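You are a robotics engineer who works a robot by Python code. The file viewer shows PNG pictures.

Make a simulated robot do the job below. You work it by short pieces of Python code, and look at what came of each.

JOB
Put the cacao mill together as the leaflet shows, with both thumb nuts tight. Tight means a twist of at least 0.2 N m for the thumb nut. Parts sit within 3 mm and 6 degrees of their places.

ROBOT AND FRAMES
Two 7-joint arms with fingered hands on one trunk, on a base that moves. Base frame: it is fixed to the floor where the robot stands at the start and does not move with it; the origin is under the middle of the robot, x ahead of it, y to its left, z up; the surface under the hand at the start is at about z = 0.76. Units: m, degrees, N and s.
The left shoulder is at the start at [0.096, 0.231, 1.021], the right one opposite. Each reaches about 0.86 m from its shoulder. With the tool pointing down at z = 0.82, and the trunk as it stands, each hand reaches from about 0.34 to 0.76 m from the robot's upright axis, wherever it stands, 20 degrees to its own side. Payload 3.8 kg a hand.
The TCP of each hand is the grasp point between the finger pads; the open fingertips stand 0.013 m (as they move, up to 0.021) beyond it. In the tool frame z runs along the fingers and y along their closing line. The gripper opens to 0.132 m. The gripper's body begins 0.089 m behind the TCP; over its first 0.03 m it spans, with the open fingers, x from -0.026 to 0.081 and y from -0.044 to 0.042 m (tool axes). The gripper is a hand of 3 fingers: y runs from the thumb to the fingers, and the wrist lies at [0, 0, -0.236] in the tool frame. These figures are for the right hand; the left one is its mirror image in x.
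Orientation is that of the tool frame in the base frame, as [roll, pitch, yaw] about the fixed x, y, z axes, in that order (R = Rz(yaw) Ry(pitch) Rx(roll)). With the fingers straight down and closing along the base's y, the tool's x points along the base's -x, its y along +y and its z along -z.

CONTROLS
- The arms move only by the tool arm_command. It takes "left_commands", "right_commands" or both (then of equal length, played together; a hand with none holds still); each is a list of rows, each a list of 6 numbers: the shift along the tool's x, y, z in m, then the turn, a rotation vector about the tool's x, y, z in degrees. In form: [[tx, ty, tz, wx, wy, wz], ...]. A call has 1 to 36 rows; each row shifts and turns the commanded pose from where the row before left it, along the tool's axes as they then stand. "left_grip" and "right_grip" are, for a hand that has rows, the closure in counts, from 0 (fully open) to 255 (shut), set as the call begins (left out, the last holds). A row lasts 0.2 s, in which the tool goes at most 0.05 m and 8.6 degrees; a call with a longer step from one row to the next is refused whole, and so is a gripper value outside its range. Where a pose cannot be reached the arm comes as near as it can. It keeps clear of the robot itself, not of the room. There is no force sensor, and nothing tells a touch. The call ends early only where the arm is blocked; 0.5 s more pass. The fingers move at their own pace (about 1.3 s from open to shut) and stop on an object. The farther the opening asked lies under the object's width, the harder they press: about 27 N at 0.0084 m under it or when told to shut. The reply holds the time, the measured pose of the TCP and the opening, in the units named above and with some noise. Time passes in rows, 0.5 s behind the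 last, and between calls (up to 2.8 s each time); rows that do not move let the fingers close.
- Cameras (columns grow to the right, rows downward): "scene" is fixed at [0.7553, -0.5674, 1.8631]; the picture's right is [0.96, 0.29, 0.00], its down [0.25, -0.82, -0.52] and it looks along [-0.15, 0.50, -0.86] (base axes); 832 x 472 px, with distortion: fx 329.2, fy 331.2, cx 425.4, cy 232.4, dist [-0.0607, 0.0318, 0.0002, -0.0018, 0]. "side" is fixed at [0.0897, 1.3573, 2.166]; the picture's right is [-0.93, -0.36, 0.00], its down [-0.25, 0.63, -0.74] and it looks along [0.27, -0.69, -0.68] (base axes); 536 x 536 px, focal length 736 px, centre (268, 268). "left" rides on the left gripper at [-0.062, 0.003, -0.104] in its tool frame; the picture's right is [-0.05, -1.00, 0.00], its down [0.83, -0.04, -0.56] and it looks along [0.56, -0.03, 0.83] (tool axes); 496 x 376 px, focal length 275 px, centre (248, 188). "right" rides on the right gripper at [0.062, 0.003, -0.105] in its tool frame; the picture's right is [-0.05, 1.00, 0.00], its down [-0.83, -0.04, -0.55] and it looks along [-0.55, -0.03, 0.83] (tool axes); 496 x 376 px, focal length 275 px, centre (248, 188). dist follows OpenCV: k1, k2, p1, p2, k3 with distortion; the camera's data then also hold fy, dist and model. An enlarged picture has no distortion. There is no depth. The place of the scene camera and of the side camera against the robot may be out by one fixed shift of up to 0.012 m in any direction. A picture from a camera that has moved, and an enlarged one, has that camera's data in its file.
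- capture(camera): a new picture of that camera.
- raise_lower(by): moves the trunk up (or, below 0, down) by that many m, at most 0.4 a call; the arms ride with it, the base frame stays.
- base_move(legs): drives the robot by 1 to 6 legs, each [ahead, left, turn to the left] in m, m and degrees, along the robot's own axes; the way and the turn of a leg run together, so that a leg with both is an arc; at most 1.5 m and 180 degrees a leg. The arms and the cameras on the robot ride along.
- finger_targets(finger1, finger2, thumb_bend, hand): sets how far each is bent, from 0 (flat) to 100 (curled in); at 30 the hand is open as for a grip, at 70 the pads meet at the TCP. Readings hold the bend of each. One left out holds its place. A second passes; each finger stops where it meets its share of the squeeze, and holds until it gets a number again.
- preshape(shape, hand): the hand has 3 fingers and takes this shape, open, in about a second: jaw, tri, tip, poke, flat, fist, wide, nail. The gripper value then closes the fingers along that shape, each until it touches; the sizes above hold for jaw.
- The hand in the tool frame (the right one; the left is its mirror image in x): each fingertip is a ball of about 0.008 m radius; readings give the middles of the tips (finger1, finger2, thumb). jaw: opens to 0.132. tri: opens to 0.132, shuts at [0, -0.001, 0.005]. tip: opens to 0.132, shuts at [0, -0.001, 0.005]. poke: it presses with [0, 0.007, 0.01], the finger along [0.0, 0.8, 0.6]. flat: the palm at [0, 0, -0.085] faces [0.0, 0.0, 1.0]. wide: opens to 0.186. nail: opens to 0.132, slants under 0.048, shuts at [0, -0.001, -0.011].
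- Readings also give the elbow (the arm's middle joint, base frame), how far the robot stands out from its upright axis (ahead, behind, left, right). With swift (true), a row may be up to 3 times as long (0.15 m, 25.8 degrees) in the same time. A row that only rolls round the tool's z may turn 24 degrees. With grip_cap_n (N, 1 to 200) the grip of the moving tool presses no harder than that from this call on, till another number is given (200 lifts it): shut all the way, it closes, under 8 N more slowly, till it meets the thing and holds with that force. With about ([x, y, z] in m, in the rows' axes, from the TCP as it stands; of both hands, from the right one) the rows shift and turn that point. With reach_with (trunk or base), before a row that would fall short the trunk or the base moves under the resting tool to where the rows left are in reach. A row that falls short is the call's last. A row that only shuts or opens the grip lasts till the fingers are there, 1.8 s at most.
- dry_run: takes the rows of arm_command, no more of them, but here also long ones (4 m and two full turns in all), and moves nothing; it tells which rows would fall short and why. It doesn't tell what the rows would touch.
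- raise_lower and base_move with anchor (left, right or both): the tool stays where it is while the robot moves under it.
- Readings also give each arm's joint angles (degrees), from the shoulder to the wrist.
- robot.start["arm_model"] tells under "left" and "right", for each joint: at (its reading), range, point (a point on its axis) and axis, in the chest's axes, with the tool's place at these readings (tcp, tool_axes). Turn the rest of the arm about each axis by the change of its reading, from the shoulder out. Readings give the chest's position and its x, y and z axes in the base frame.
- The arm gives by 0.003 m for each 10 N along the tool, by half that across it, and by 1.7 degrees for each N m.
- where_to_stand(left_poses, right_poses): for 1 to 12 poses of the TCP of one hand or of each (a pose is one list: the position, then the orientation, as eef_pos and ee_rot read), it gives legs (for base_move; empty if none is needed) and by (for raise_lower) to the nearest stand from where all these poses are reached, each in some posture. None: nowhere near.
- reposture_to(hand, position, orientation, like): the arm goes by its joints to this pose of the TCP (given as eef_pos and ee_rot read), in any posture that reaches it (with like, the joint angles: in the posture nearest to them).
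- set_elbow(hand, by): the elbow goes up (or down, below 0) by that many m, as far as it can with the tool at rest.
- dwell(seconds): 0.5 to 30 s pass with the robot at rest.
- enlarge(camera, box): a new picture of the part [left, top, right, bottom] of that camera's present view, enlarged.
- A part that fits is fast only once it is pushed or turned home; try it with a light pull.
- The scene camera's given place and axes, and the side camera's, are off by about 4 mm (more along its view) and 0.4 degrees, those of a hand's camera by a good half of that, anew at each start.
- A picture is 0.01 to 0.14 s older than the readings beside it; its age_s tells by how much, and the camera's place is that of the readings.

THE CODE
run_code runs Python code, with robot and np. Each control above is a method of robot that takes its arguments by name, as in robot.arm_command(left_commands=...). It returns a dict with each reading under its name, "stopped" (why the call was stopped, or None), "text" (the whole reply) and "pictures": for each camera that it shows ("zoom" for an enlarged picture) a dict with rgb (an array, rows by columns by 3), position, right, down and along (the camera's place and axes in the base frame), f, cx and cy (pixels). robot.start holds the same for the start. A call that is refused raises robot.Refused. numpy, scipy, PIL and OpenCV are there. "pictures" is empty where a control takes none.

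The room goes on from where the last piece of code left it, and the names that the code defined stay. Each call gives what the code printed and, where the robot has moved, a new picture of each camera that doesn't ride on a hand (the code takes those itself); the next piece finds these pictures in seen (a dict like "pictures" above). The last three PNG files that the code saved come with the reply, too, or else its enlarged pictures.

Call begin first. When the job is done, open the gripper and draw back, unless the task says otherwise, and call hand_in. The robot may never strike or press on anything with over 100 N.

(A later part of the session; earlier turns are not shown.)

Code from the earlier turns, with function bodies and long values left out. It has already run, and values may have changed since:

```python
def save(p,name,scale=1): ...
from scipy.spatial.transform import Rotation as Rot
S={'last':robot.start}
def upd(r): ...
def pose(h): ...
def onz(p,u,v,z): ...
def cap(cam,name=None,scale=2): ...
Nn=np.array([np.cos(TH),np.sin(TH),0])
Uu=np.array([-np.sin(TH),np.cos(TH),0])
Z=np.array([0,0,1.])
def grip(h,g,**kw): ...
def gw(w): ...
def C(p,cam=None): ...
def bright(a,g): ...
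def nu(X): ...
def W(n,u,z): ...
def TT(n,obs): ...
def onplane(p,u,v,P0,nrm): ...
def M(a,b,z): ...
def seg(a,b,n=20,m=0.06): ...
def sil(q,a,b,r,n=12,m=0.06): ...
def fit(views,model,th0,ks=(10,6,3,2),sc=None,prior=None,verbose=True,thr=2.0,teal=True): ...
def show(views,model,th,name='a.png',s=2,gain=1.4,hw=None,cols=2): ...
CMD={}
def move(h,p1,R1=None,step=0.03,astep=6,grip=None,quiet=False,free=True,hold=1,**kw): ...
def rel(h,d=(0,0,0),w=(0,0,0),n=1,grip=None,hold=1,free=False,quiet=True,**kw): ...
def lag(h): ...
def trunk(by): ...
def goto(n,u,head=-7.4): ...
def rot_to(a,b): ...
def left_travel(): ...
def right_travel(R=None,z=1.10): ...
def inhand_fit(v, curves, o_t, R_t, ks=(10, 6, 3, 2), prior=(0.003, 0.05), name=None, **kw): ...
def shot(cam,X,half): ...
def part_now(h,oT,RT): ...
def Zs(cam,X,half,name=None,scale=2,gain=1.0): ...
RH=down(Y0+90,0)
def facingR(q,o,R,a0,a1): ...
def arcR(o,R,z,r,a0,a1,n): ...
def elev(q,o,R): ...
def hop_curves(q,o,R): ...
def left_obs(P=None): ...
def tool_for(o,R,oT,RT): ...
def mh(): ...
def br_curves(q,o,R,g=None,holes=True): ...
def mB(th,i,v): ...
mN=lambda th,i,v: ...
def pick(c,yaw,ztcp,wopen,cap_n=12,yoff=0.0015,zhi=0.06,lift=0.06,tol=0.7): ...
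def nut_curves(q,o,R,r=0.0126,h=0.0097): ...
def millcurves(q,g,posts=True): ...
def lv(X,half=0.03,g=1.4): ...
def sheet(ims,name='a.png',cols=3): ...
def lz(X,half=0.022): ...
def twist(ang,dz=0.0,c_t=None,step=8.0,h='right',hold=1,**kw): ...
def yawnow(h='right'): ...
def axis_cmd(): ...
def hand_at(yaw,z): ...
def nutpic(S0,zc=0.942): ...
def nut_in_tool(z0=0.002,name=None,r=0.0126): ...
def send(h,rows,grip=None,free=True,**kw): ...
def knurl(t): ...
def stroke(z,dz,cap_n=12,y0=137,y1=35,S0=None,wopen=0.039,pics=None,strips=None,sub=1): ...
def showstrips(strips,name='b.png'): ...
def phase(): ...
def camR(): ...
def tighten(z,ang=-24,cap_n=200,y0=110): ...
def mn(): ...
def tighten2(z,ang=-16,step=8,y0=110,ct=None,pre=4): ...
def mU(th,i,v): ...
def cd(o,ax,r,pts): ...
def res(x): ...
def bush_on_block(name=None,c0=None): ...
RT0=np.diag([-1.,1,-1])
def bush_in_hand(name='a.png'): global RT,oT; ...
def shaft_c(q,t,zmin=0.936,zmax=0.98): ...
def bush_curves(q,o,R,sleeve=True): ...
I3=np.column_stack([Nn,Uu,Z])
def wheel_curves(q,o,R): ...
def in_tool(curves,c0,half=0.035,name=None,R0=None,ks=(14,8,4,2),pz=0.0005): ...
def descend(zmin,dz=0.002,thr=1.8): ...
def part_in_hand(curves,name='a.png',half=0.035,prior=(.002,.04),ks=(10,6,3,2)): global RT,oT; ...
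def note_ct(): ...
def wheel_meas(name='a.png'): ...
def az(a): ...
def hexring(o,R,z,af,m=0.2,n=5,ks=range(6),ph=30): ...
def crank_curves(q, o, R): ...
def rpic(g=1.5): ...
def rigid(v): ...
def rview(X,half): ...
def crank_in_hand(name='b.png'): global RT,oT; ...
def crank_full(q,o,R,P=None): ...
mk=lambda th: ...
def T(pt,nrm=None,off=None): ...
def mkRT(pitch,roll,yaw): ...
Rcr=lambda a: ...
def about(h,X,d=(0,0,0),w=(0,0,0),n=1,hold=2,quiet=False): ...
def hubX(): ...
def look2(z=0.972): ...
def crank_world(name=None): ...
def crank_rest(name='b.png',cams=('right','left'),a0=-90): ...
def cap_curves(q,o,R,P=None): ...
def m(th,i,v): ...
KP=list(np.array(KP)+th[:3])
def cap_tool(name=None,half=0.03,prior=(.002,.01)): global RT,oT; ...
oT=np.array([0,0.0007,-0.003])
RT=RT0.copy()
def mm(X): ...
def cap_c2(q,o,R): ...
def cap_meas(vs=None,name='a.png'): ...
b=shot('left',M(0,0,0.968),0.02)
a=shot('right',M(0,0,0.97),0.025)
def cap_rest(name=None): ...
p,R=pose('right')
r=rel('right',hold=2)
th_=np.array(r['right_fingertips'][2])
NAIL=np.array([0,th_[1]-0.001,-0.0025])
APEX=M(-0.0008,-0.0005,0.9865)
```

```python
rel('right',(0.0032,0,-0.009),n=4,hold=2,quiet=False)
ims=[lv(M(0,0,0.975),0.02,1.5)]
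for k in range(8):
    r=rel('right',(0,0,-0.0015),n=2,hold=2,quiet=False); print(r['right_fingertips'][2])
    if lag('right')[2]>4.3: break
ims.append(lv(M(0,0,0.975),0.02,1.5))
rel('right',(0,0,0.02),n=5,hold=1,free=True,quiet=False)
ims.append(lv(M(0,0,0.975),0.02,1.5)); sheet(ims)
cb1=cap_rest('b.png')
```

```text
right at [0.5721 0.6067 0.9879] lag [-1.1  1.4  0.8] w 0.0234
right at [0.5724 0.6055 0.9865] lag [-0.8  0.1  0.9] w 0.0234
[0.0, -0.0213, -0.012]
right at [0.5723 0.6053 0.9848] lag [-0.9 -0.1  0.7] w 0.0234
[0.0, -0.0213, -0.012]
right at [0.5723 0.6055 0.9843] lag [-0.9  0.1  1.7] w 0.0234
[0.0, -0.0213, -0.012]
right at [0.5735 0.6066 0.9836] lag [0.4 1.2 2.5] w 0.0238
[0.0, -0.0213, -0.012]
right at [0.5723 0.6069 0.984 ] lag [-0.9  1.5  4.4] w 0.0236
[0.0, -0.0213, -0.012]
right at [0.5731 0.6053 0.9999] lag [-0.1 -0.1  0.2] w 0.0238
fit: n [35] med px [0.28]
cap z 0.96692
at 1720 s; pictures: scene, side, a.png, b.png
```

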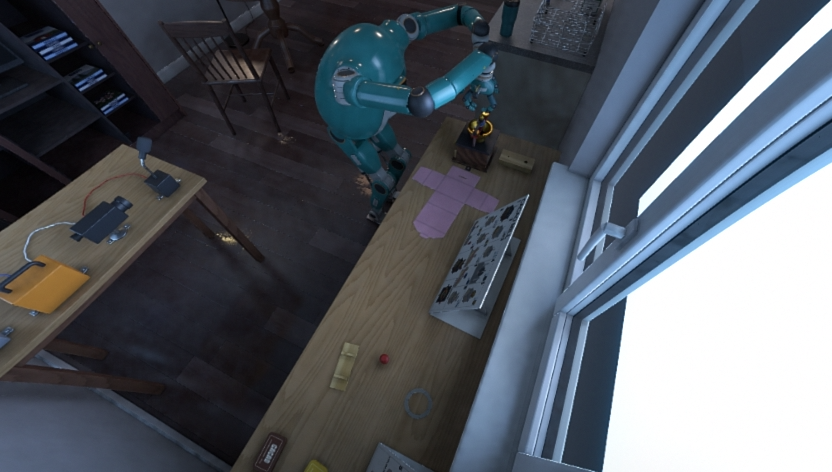

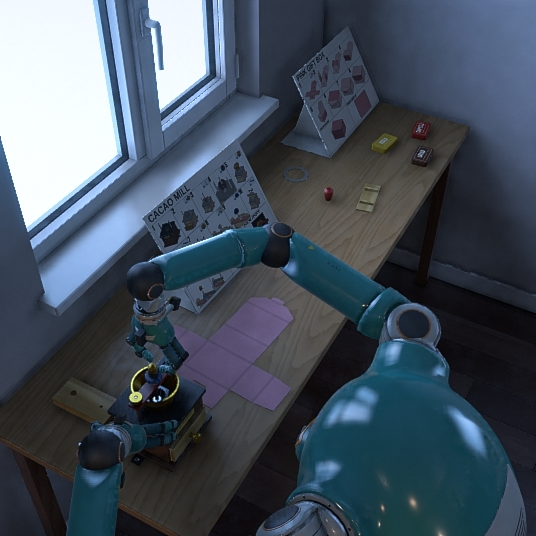

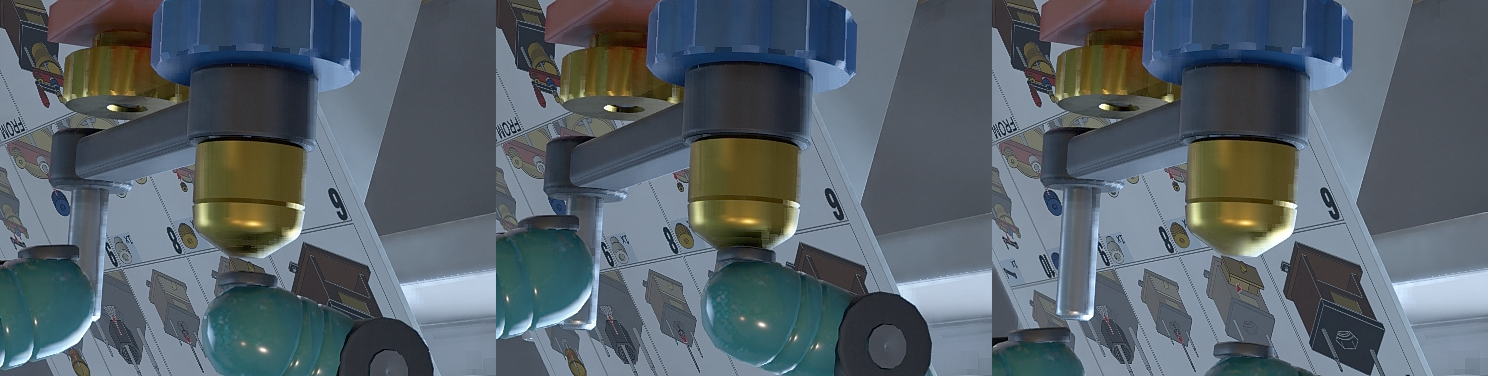

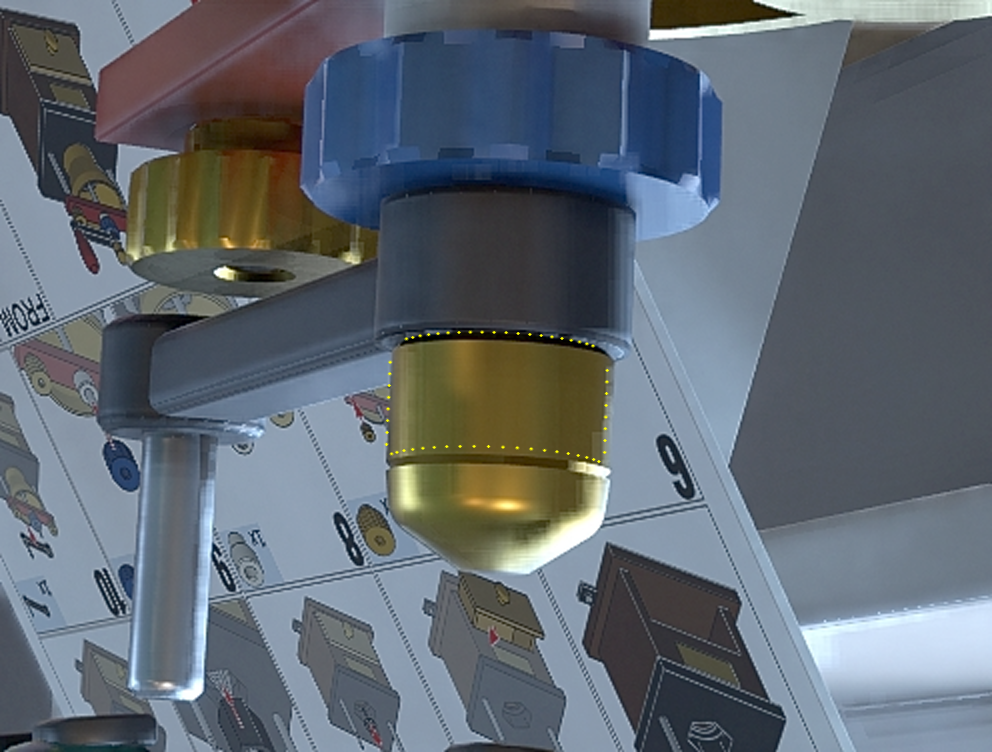

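```python
rel('right',(0,0,0.06),n=4,free=True)
move('right',M(-0.03,-0.03,1.10),RH,step=0.02,quiet=True)
left_travel(); right_travel(RH)
goto(0.03,-0.17); trunk(-0.1)
KN=W(0.629,-0.35,0.78)
grip('right',gw(0.042))
move('right',W(0.629,-0.35,0.92),RH,step=0.025)
n1=rview(KN,0.04); save(bright(n1['rgb'],1.4),'a.png',2)
move('right',W(0.629,-0.44,0.83),RH,step=0.02)
n2=rview(KN,0.04); save(bright(n2['rgb'],1.4),'b.png',2)
n3=Zs('left',KN,0.04,'c.png',gain=1.5)
```

```text
base [ 0.0291 -0.1723] -8.3 stopped None t 1735.4
trunk [-0.299, 0.183] None
right at [ 0.6295 -0.3504  0.9188] err [ 0.5 -0.4 -1.2] [-0.1  0.2 -0. ] J [128, 58, -72, 75, 100, -102, -132] w 0.0399
right at [ 0.6306 -0.4374  0.8291] err [ 1.6  2.6 -0.9] [ 0.   0.1 -0. ] J [117, 69, -74, 82, 97, -93, -140] w 0.0399
at 1742 s; pictures: scene, side, a.png, b.png, c.png
```

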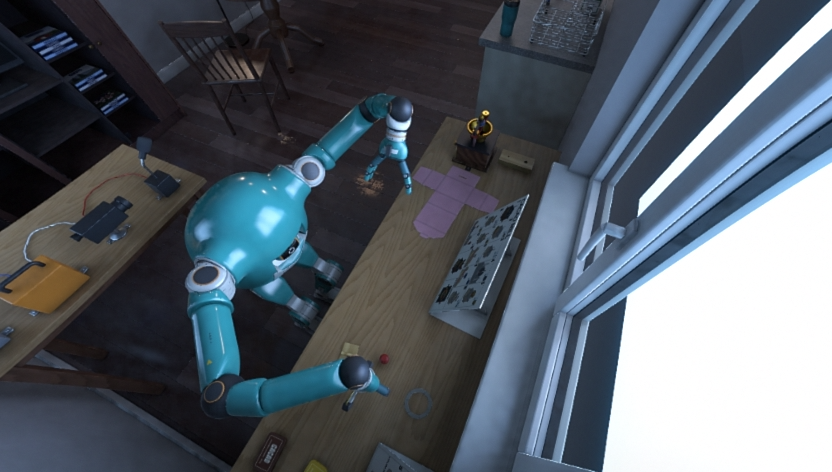

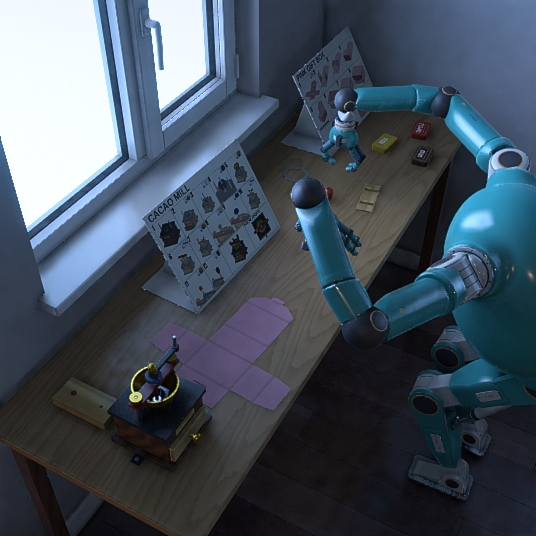

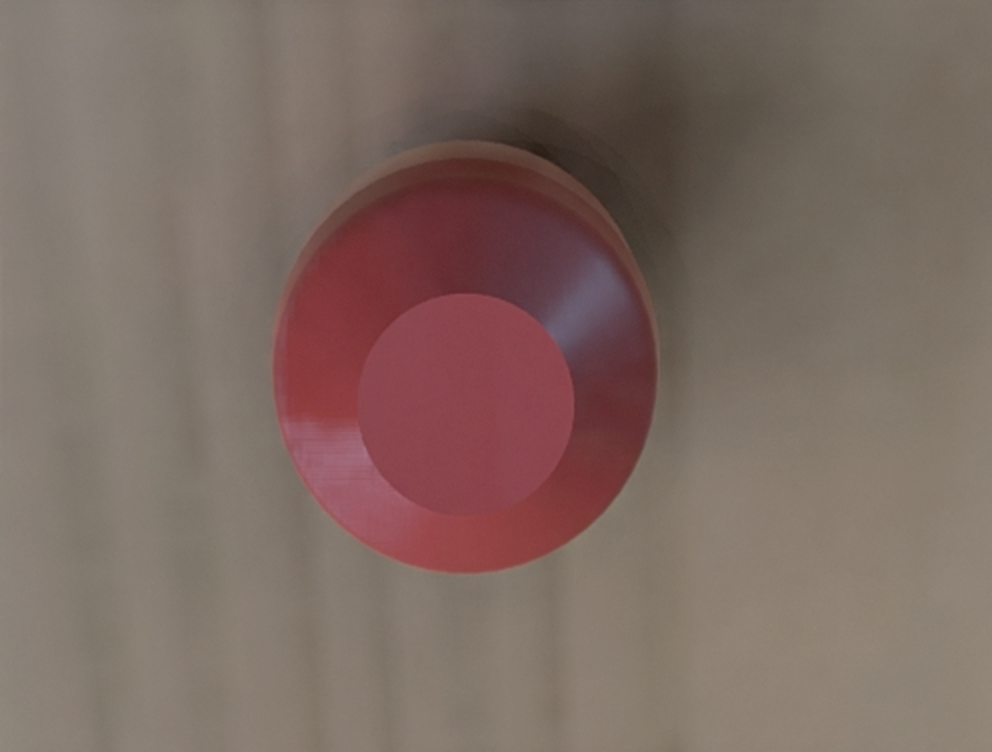

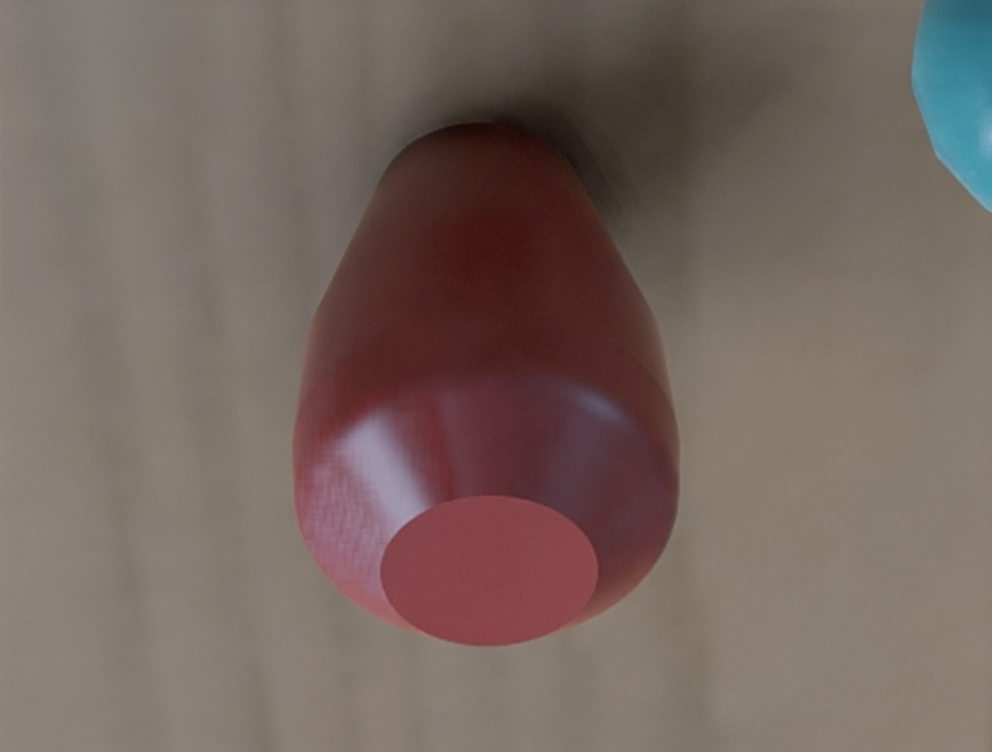

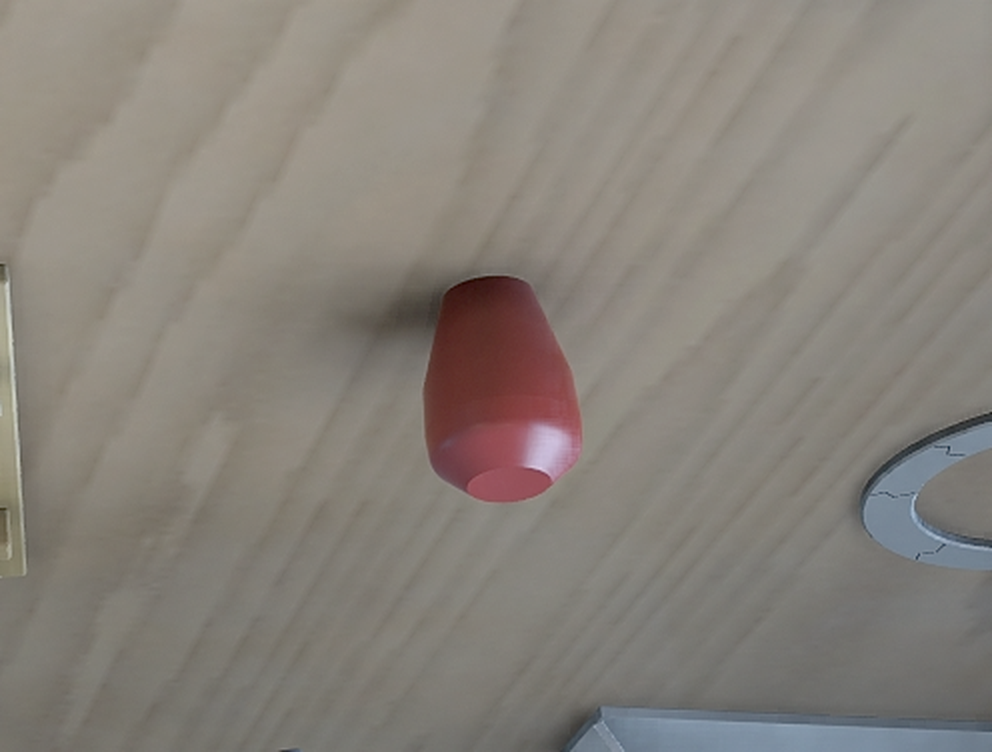

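```python
KT=TT('knob top',[(C(n1),467,404,2),(C(n2),489,570,2)])
def conesil(q,o,R,z0,r0,z1,r1,n=8,m=0.1):
    ax=R[:,2]; c=q['position']-o; h=c@ax; v=c-ax*h; d=np.linalg.norm(v); v/=d; w=np.cross(ax,v)
    k=(r1-r0)/(z1-z0); cc=np.clip((r0+k*(h-z0))/d,-1,1); s=np.sqrt(1-cc*cc)
    return [seg(o+ax*z0+r0*(cc*v+g*s*w),o+ax*z1+r1*(cc*v+g*s*w),n,m) for g in (1,-1)]
NP=np.array([0.0075,0.0126,0.0067,0.018,0.029,0.035])
def knob_curves(q,o,R,P=None,mode=None):
    rb,rm,rt,z1,z2,H=NP if P is None else P
    e=elev(q,o,R) if mode is None else mode
    cs=[arcR(o,R,H,rt,0,360,30)] if e>15 else []
    if e>66: cs+=[arcR(o,R,z2,rm,*facingR(q,o,R,110,250),24)]
    else: cs+=conesil(q,o,R,0,rb,z1,rm)+conesil(q,o,R,z1,rm,z2,rm,5)+[arcR(o,R,0,rb,*facingR(q,o,R,-45,45),10)]
    if 35<e<=66: cs+=[arcR(o,R,z2,rm,*facingR(q,o,R,100,130),6),arcR(o,R,z2,rm,*facingR(q,o,R,230,260),6)]
    return cs
k0=W(*nu(KT)[:2],0.7605); 
q=C(n3); d3=onz(q,510/2,484/2,KT[2])-KT; d3[2]=0; print(nu(d3))
NP[5]=KT[2]-0.7605; NP[4]=NP[5]-0.006; NP[3]=NP[5]-0.017
def m(th,i,v): return C(v),knob_curves(C(v),k0+W(th[6+2*i],th[7+2*i],0)+(d3 if i==2 else 0),I3,NP+th[:6],mode=[75,45,25][i])
th=fit([n1,n2,n3],m,np.zeros(12),ks=(16,10,6,3,2),prior=[.002]*3+[.004]*3+[.002]*6); print(np.round(th*1000,2)); show([n1,n2,n3],m,th,'a.png',s=1,cols=3)
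NP=NP+th[:6]; k0=k0+W(th[[6,8]].mean(),th[[7,9]].mean(),0); print(NP*1000,nu(k0))
```

```text
knob top [ 0.6306 -0.3539  0.8024] [0.43 0.43]
[-0.0002 -0.0003  0.    ]
fit: n [53, 77, 65] med px [0.2, 0.29, 0.13]
[ 1.24  1.93  1.25 -4.26 -1.11  0.04 -0.31  0.18  0.48  0.27 -0.15 -0.28]
[ 8.737  14.5278  7.9529 20.6422 34.7878 41.942 ] [ 0.6307 -0.3536  0.7605]
at 1742 s; pictures: a.png
```

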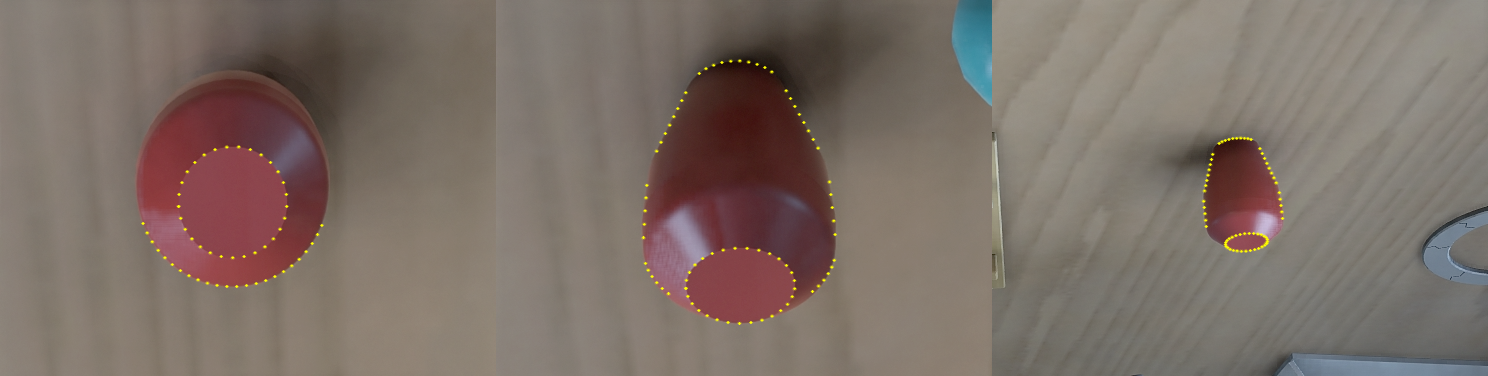

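```python
P=k0-RH[:,1]*0.0002; P[2]=0.7765
move('right',W(0.6307,-0.40,0.835),RH,step=0.02,quiet=True)
move('right',P+Z*0.05,RH,step=0.015,quiet=True); move('right',P+Z*0.025,RH,step=0.008,hold=2)
def knob_tool(name=None,prior=(.002,.01),half=0.04):
    global oT,RT
    p,R=pose('right'); v=rview(p+R@oT+Z*0.025,half)
    oT,RT=inhand_fit(v,lambda q,o,R:knob_curves(q,o,R,mode=55),oT,RT,name=name,prior=prior,ks=(14,8,4,2))
    print('axis in tool',np.round(np.degrees(RT[:2,2]),1),'w',S['last']['right_width'])
oT=np.array([0,0.0002,0.041]); RT=RT0.copy(); knob_tool('a.png')
```

```text
right at [ 0.63   -0.3537  0.8017] err [-0.9 -0.1  0.2] [ 0.   0.1 -0. ] J [117, 59, -74, 82, 94, -90, -131] w 0.0399
fit: n [77] med px [0.17]
in hand mm [-0.04  0.47 40.99] turn [ 0.3  -0.02 -0.  ]
axis in tool [0.  0.3] w 0.0399
at 1745 s; pictures: scene, side, a.png
```

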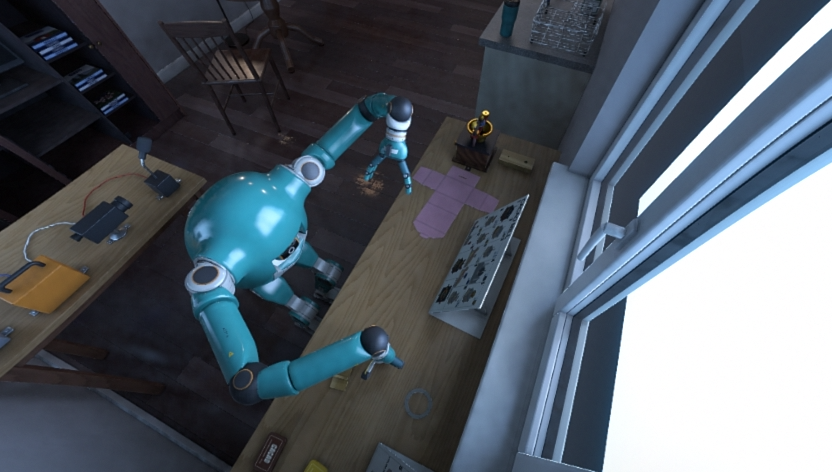

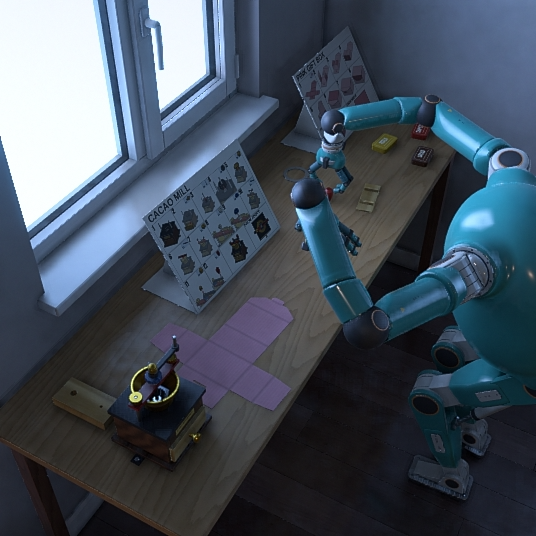

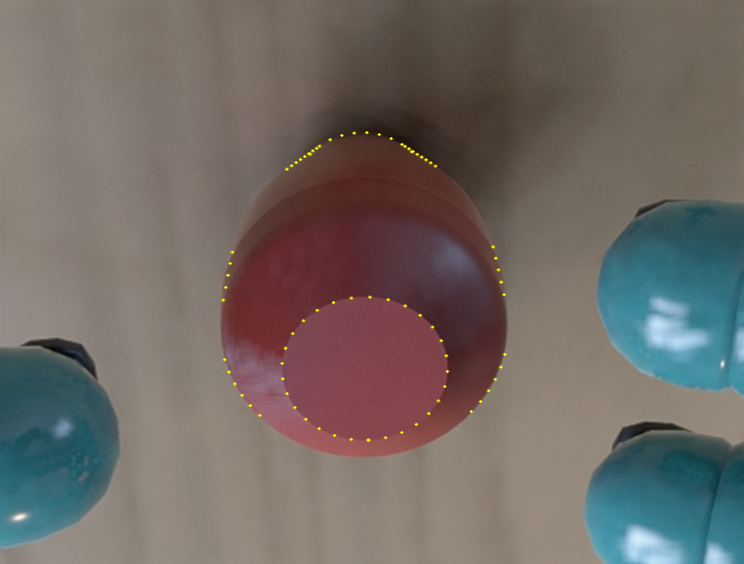

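```python
P=P-Nn*0.0005
move('right',P,RH,step=0.005,hold=2)
for k in range(6):
    oT=np.array([0,0.0002,0.016]); RT=RT0.copy(); knob_tool(None)
    if abs(oT[0]-0.0002)<0.0008 and abs(oT[1])<0.0007: break
    rel('right',(-0.5*oT[1],-0.5*oT[0],0.0003*(-1)**k),n=1,hold=2)
r=grip('right',255,grip_cap_n=5); r=rel('right',hold=3,quiet=False); print(r['right_fingertips'],r['right_bend'])
knob_tool('a.png',prior=(.002,.04))
r=grip('right',255,grip_cap_n=8); r=rel('right',hold=2,quiet=False)
r=rel('right',(0,0,0.012),n=3,hold=2,free=True,quiet=False)
knob_tool('b.png',prior=(.002,.04))
Zs('left',KN+Z*0.01,0.04,'c.png',gain=1.5); None
```

```text
right at [ 0.6294 -0.3527  0.7764] err [-1.1  0.9 -0.1] [ 0.   0.1 -0. ] J [114, 58, -76, 82, 93, -87, -130] w 0.0399
fit: n [76] med px [0.16]
in hand mm [-0.07 -0.01 16.02] turn [ 0.25 -0.14  0.  ]
axis in tool [0.1 0.3] w 0.0399
right at [ 0.6294 -0.3527  0.7764] lag [-0.8  0.8 -0.1] w 0.0203
[[0.0121, 0.0178, -0.0115], [-0.0119, 0.0178, -0.0105], [0.0003, -0.0221, -0.0122]] [70.0, 70.0, 51.0]
fit: n [69] med px [0.18]
in hand mm [ 1.01 -1.23 15.27] turn [ 1.72  1.51 -0.04]
axis in tool [-1.4  2. ] w 0.0203
right at [ 0.6294 -0.3527  0.7764] lag [-0.8  0.8 -0.1] w 0.02
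right at [ 0.6304 -0.3541  0.7882] lag [ 0.1 -0.5 -0.2] w 0.02
fit: n [69] med px [0.11]
in hand mm [ 0.84 -1.38 14.94] turn [ 0.26 -0.25 -0.01]
axis in tool [-1.1  2.2] w 0.02
at 1752 s; pictures: scene, side, a.png, b.png, c.png
```

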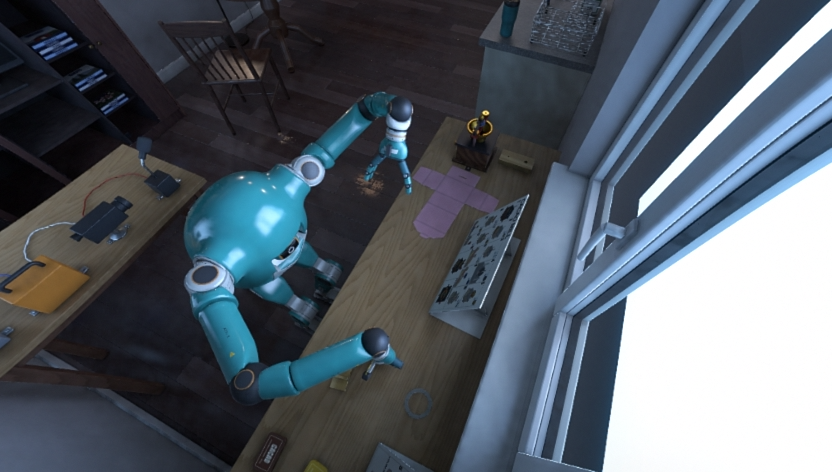

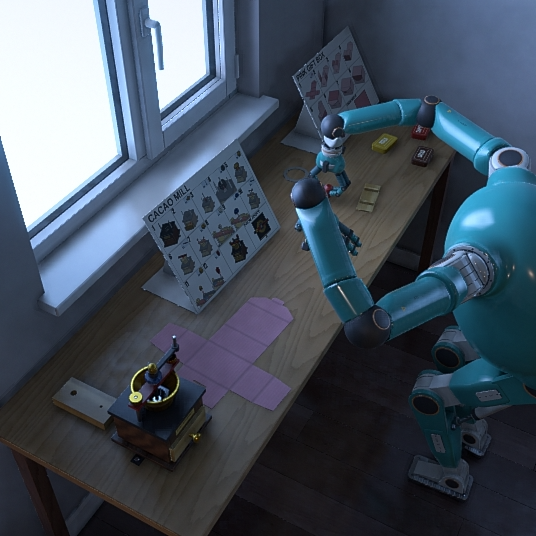

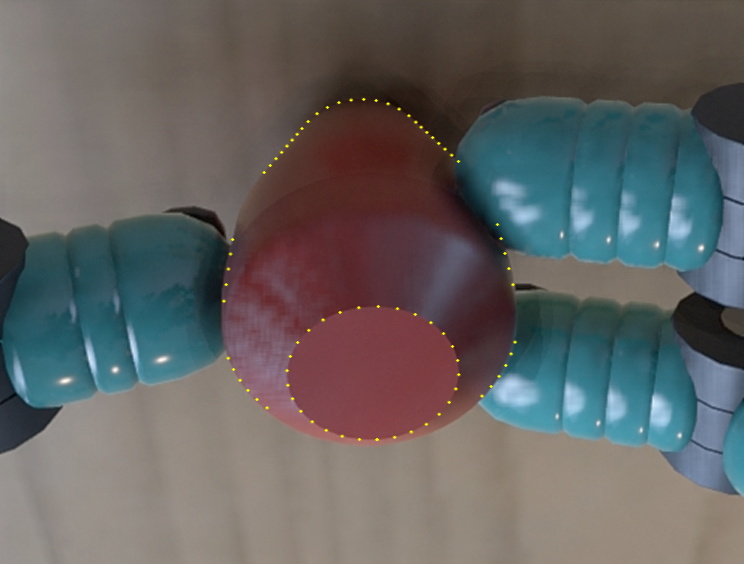

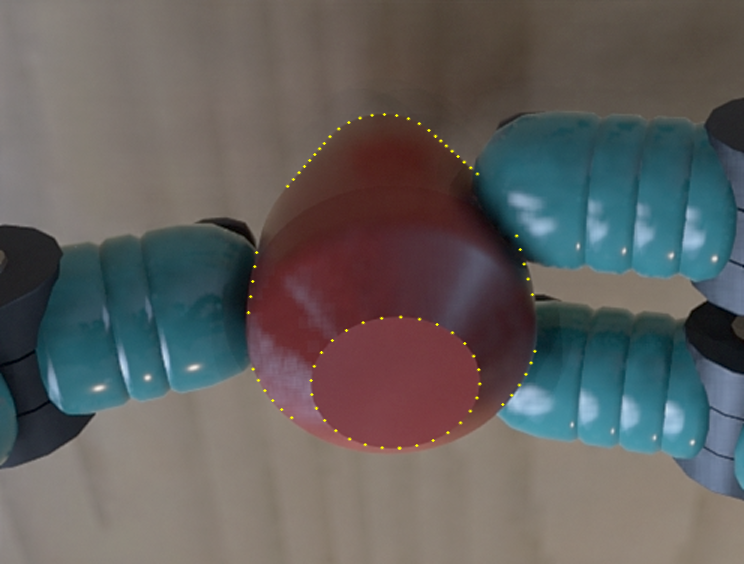

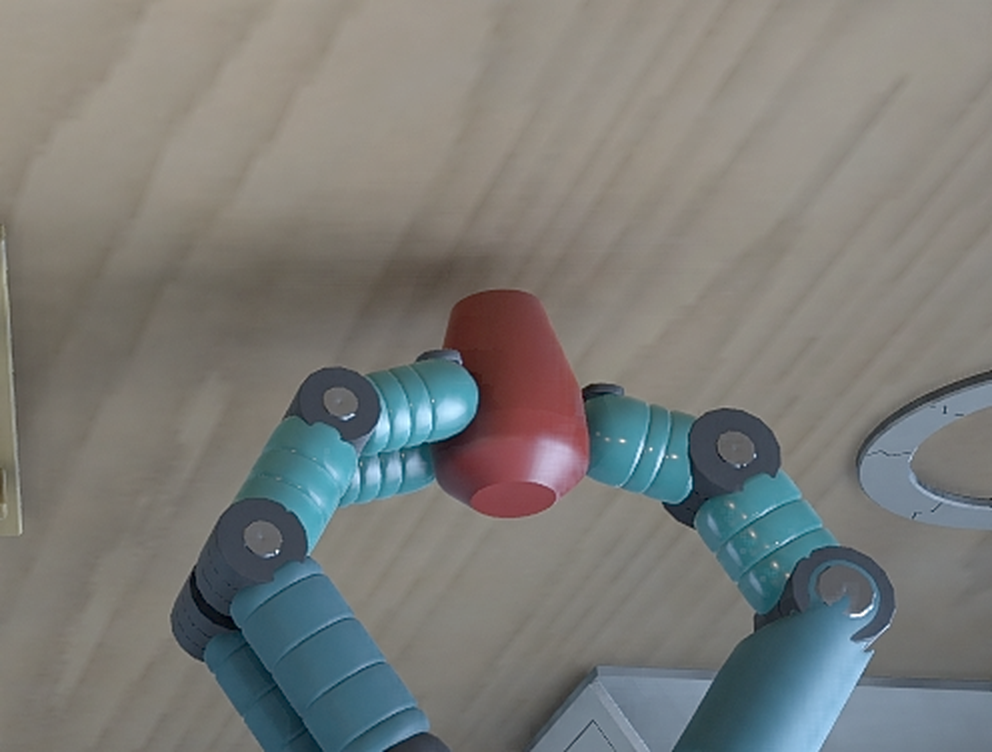

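```python
move('right',W(0.62,-0.355,0.88),RH,step=0.012,quiet=True)
move('right',W(0.50,-0.39,1.0),RH,step=0.02,quiet=True)
trunk(0.1)
goto(0.045,0.62)
print(nu(pose('right')[0]),nu(pose('left')[0]),S['last']['right_width'])
left_obs()
move('right',M(0,-0.085,1.07),RH,step=0.02,quiet=True)
knob_tool(None,prior=(.002,.04))
Rn=Rot.from_rotvec(W(np.radians(1.5),0,0)).as_matrix()@RH@RT0   # pin leans 1.5 deg toward -u
print(np.degrees(nu(Rn[:,2])))
pt,Rt=tool_for(M(0.0,-0.086,1.012),Rn,oT,RT)
move('right',pt,Rt,step=0.01,astep=1,hold=2)
a=shot('right',M(0,-0.085,1.0),0.045); b=shot('left',M(0,-0.085,1.005),0.05)
save(bright(a['rgb'],1.5),'a.png',2); save(bright(b['rgb'],1.5),'b.png',2)
```

```text
trunk [-0.403, 0.079] None
base [0.0334 0.6223] -7.1 stopped None t 1765.5
[0.5077 0.4125 1.0997] [0.4311 0.9096 1.1302] 0.0192
fit: n [58] med px [0.21]
in hand mm [ 1.09 -1.47 15.  ] turn [-0.46  0.42  0.02]
axis in tool [-1.5  1.8] w 0.0189
[-0.     -1.4998 57.2761]
right at [0.5923 0.5196 1.0256] err [ 0.2 -0.7 -1.5] [-0.1 -0.2  0.1] J [120, 50, -72, 77, 104, -99, -124] w 0.0189
at 1772 s; pictures: scene, side, a.png, b.png
```

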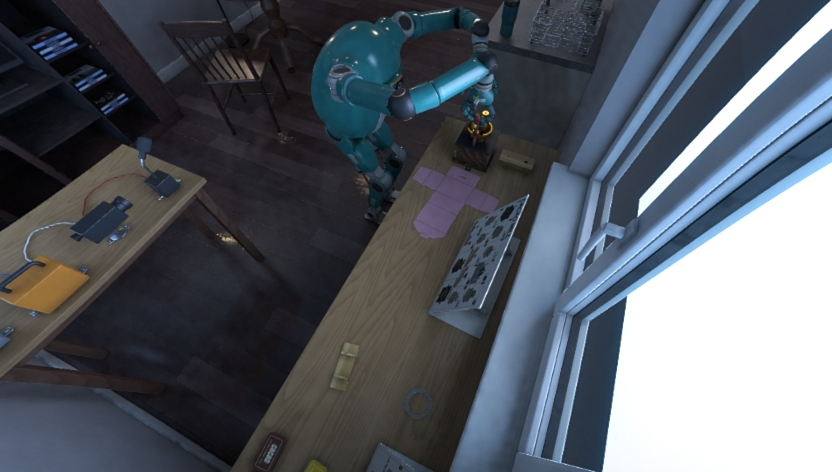

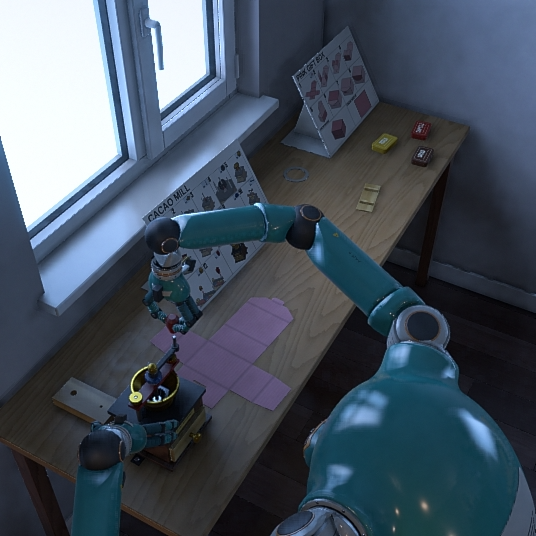

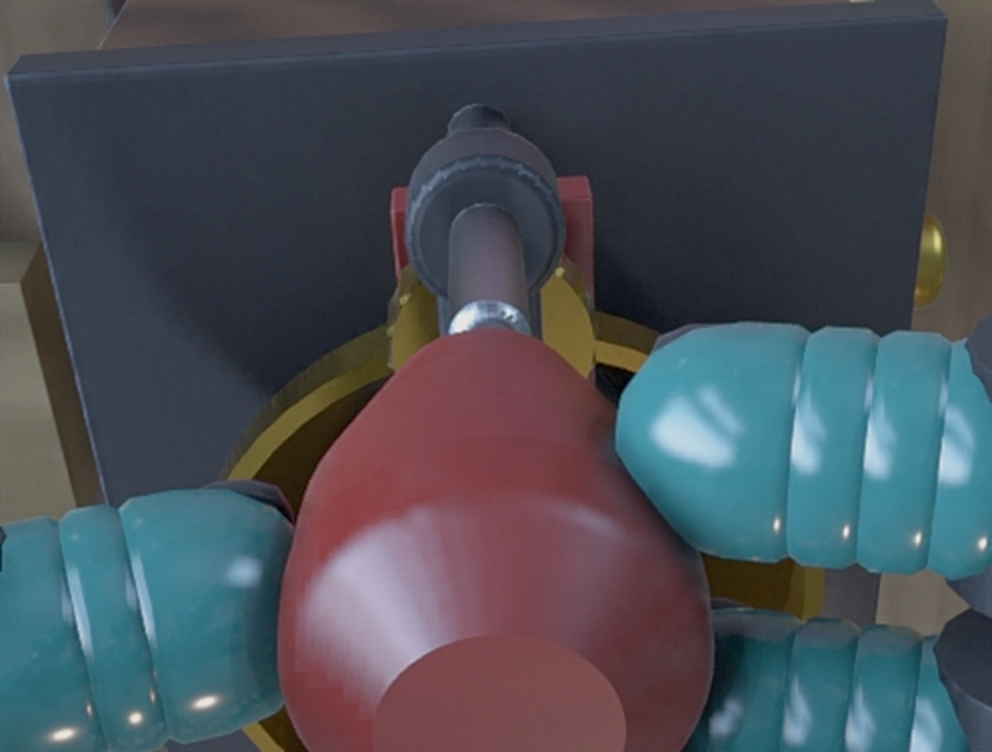

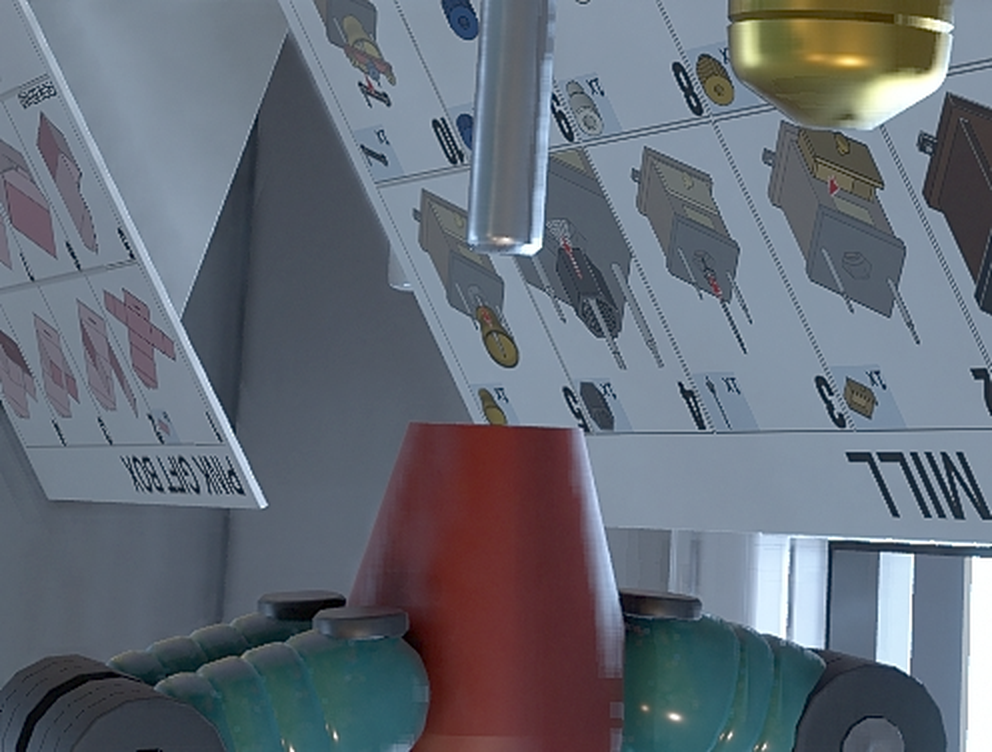

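```python
def pin_curves(q,t,R,low=False):
    # t: centre of the pin's top
    e=elev(q,t,R); rp=0.00375
    if e>25:
        b=t-R[:,2]*0.028
        cs=[arcR(b,R,0,rp,*facingR(q,b,R,-60,60),12)]+sil(q,b+R[:,2]*0.001,b+R[:,2]*(0.010 if low else 0.022),rp,10)
        if not low: cs+=[arcR(t,R,-0.001,rp,*facingR(q,t,R,-60,60),12)]
        return cs
    return sil(q,t-R[:,2]*0.022,t-R[:,2]*0.0015,rp,14)+[arcR(t,R,0,0.0028,*facingR(q,t,R,135,225),8)]
def pin_meas(vs,t0,name=None,low=False):
    def m(th,i,v): return v['q'],pin_curves(v['q'],t0+W(*th[:3]),Rot.from_rotvec(W(th[3],th[4],0)).as_matrix()@I3,low)
    th=fit(vs,m,np.array([0,0,0,0.025,0]),ks=(12,7,4,2),prior=[.003]*3+[.02,.03]); t=t0+W(*th[:3]); R=Rot.from_rotvec(W(th[3],th[4],0)).as_matrix()@I3
    print('pin top',mm(t),'tilt',np.round(np.degrees(nu(R[:,2])[:2]),1))
    if name: show(vs,m,th,name,s=1.5)
    return t,R
def knob_c2(q,o,R):
    if elev(q,o,R)>25: return knob_curves(q,o,R,mode=55)
    return conesil(q,o,R,0,NP[0],NP[3]*0.8,NP[0]+(NP[1]-NP[0])*0.8,12)+[arcR(o,R,0,NP[0],*facingR(q,o,R,-55,55),14)]
def knob_meas(vs=None,name='a.png'):
    o0,R0=part_now('right',oT,RT)
    vs=vs or [shot('right',o0+Z*0.012,0.05),shot('left',o0-Z*0.003,0.04)]
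    o0=o0+W(0.0005,0.0003,-0.001)
    def m(th,i,v): return v['q'],knob_c2(v['q'],o0+W(*th[:3]),Rot.from_rotvec(W(th[3],th[4],0)).as_matrix()@R0)
    th=fit(vs,m,np.zeros(5),ks=(14,8,4,2),prior=[.003]*3+[.02]*2); o=o0+W(*th[:3]); S['vs']=vs; R=Rot.from_rotvec(W(th[3],th[4],0)).as_matrix()@R0
    print('knob',mm(o),'tilt',np.round(np.degrees(nu(R[:,2])[:2]),1),'lag',np.round(lag('right'),1))
    if name: show(vs,m,th,name,s=1.5)
    S['Rk']=R
    return o
PT,PR=pin_meas([a,b],M(0.0005,-0.0855,0.992),'b.png')
o=knob_meas([a,b])
```

```text
fit: n [39, 34] med px [0.81, 0.47]
pin top [  0.68 -84.36 991.73] tilt [ 1.8 -1. ]
fit: n [26, 33] med px [0.15, 0.69]
knob [   1.43  -85.12 1009.37] tilt [-2.  -3.1] lag [ 0.1 -0.4 -1. ]
at 1772 s; pictures: b.png, a.png
```

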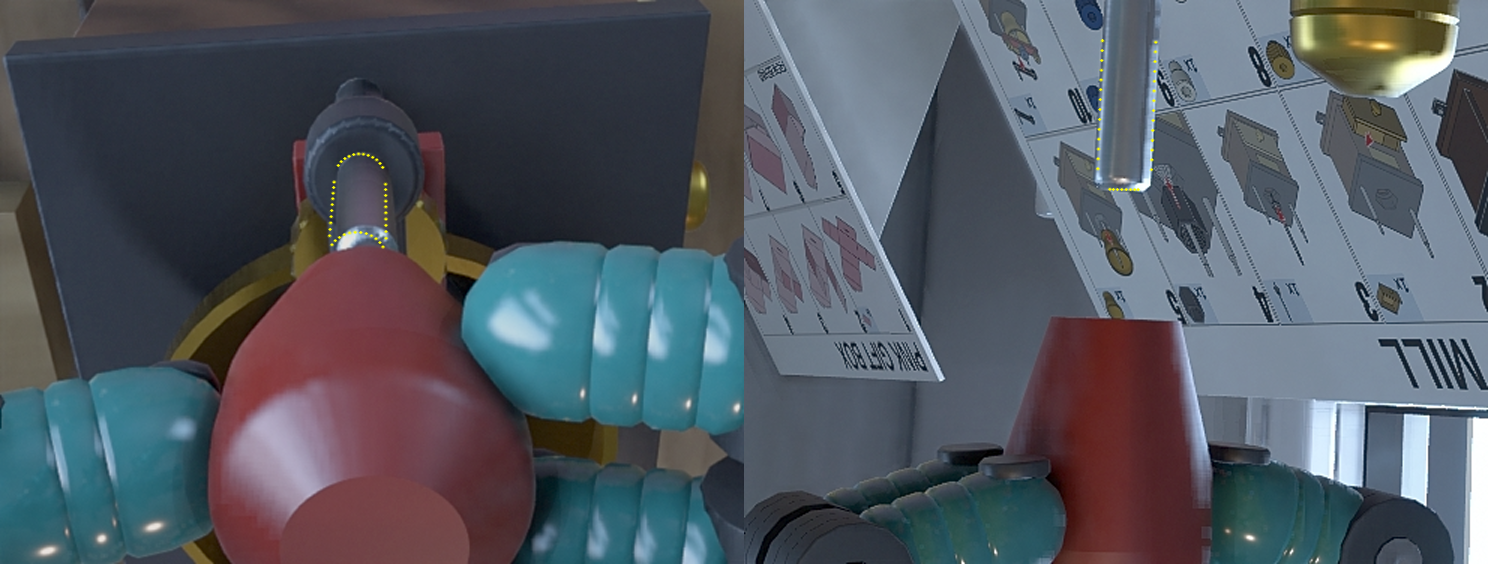

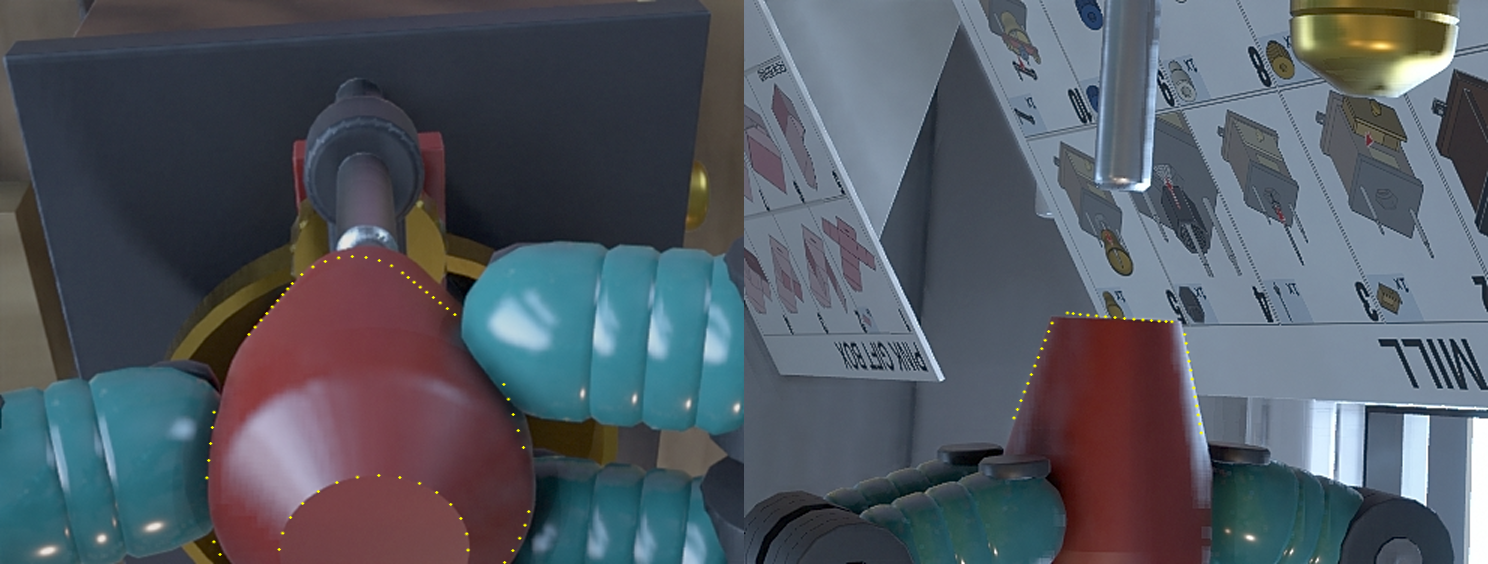

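```python
print('cam shifts',np.round(a['d']*1000,1),np.round(b['d']*1000,1))
qa,qb=a['q'],b['q']
def Lz(pt,u): return onplane(qb,pt[0]/2,pt[1]/2,M(0,u,1),Uu)
pl=Lz((505,252),-0.085); print('left pin top',mm(pl),mm(Lz((516,20),-0.0843)))
kl=Lz((496.5,425),-0.086); print('left knob',mm(kl),mm(Lz((484,595),-0.0865)))
f=onz(qa,489/2,301/2,pl[2]-0.001); print('right pin top',mm(f+Uu*0.00375)); f=onz(qa,486/2,203/2,pl[2]-0.028); print('right pin base',mm(f+Uu*0.00375))
f=onz(qa,490/2,327/2,kl[2]); print('right knob bottom',mm(f+Uu*NP[0])); f=onz(qa,500/2,635/2,kl[2]+NP[5]); print('right knob top',mm(f+Uu*NP[2]))
o0,R0=part_now('right',oT,RT); print('by readings',mm(o0),mm(o0+R0[:,2]*NP[5]))
```

```text
cam shifts [-1.  -0.5 -0.5  0.   0.   0. ] [-0.1  0.5 -0.1  0.   0.   0. ]
left pin top [  0.72 -85.   991.71] [  0.19 -84.3  967.12]
left knob [   1.24  -86.   1009.66] [   1.13  -86.5  1027.04]
right pin top [ -0.88 -85.14 990.71]
right pin base [ -1.09 -84.06 963.71]
right knob bottom [  -0.92  -86.71 1009.66]
right knob top [  -0.59  -87.9  1051.6 ]
by readings [   0.26  -86.71 1010.53] [   0.13  -87.71 1052.46]
at 1772 s; pictures: none, as the robot has not moved
```

```python
PAX=W(np.radians(0.8),np.radians(-2.1),1); PAX/=np.linalg.norm(PAX); PR=rot_to(Z,PAX)@I3
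X=CMD['right'][0]+CMD['right'][1]@oT
d=nu(-PAX*0.0155)+[-0.0001,0.00065,0]
about('right',X,tuple(d),(0.5,0.7,0),n=5,hold=2)
LAT=az(18.6)
def relmeas(name='a.png'):
    o0,R0=part_now('right',oT,RT)
    vr=shot('right',o0+Z*0.008,0.055); vl=shot('left',o0-Z*0.003,0.04); S['vs']=[vr,vl]
    t0=M(0.0007,-0.085,0.9917)
    def pinL(q,t,zk): 
        top=min(-0.002,zk-t[2]-0.002); return sil(q,t-PAX*0.026,t+PAX*top,0.00375,14)
    def ml(th,i,v):
        q=v['q']; return q,pinL(q,t0+LAT*th[0],o0[2]-0.002)+knob_c2(q,o0+W(0.001,0,-0.001)+LAT*th[1]+Z*th[2],R0)
    tl=fit([vl],ml,np.zeros(3),ks=(12,7,4,2),prior=[.003]*3,verbose=False)
    tL=t0+LAT*tl[0]; oL=o0+W(0.001,0,-0.001)+LAT*tl[1]+Z*tl[2]
    t1=M(-0.0008,-0.0851,0.9917); o1=o0+W(-0.001,0,0); o1[2]=oL[2]
    def mr(th,i,v):
        q=v['q']; t=t1+W(th[0],th[1],0); bb=t-PAX*0.028
        return q,[arcR(bb,PR,-0.0008,0.0085,*facingR(q,bb,PR,-100,100),30)]+sil(q,bb-PAX*0.011,bb-PAX*0.001,0.0085,8)+[arcR(bb,PR,-0.0115,0.0085,*facingR(q,bb,PR,-70,70),20)]+knob_c2(q,o1+W(th[2],th[3],0),R0)
    tr=fit([vr],mr,np.zeros(4),ks=(14,8,4,2),prior=[.003]*4,verbose=False)
    tR=t1+W(tr[0],tr[1],0); oR=o1+W(tr[2],tr[3],0)
    h=oL[2]-t0[2]; eR=nu(oR-tR-PAX*h); eL=(oL-tL-PAX*h)@LAT
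    nL=(eL-eR[1]*nu(LAT)[1])/nu(LAT)[0]
    print('h',round(h*1000,1),'right off',np.round(eR[:2]*1000,2),'left n',round(nL*1000,2),'pin',mm(tR),mm(tL),'lag',np.round(lag('right'),1))
    if name:
        show([vr],mr,tr,'a.png',s=1.5); show([vl],ml,tl,'b.png',s=1.5)
    return W((eR[0]+nL)/2,eR[1],h)
e=relmeas()
```

```text
right at [0.5934 0.5214 1.0102] lag [ 1.4  0.3 -0.9] w 0.0189
h 2.4 right off [ 0.22 -1.19] left n 1.02 pin [  0.52 -84.87 991.7 ] [  0.83 -84.96 991.7 ] lag [ 1.4  0.3 -0.9]
at 1774 s; pictures: scene, side, a.png, b.png
```

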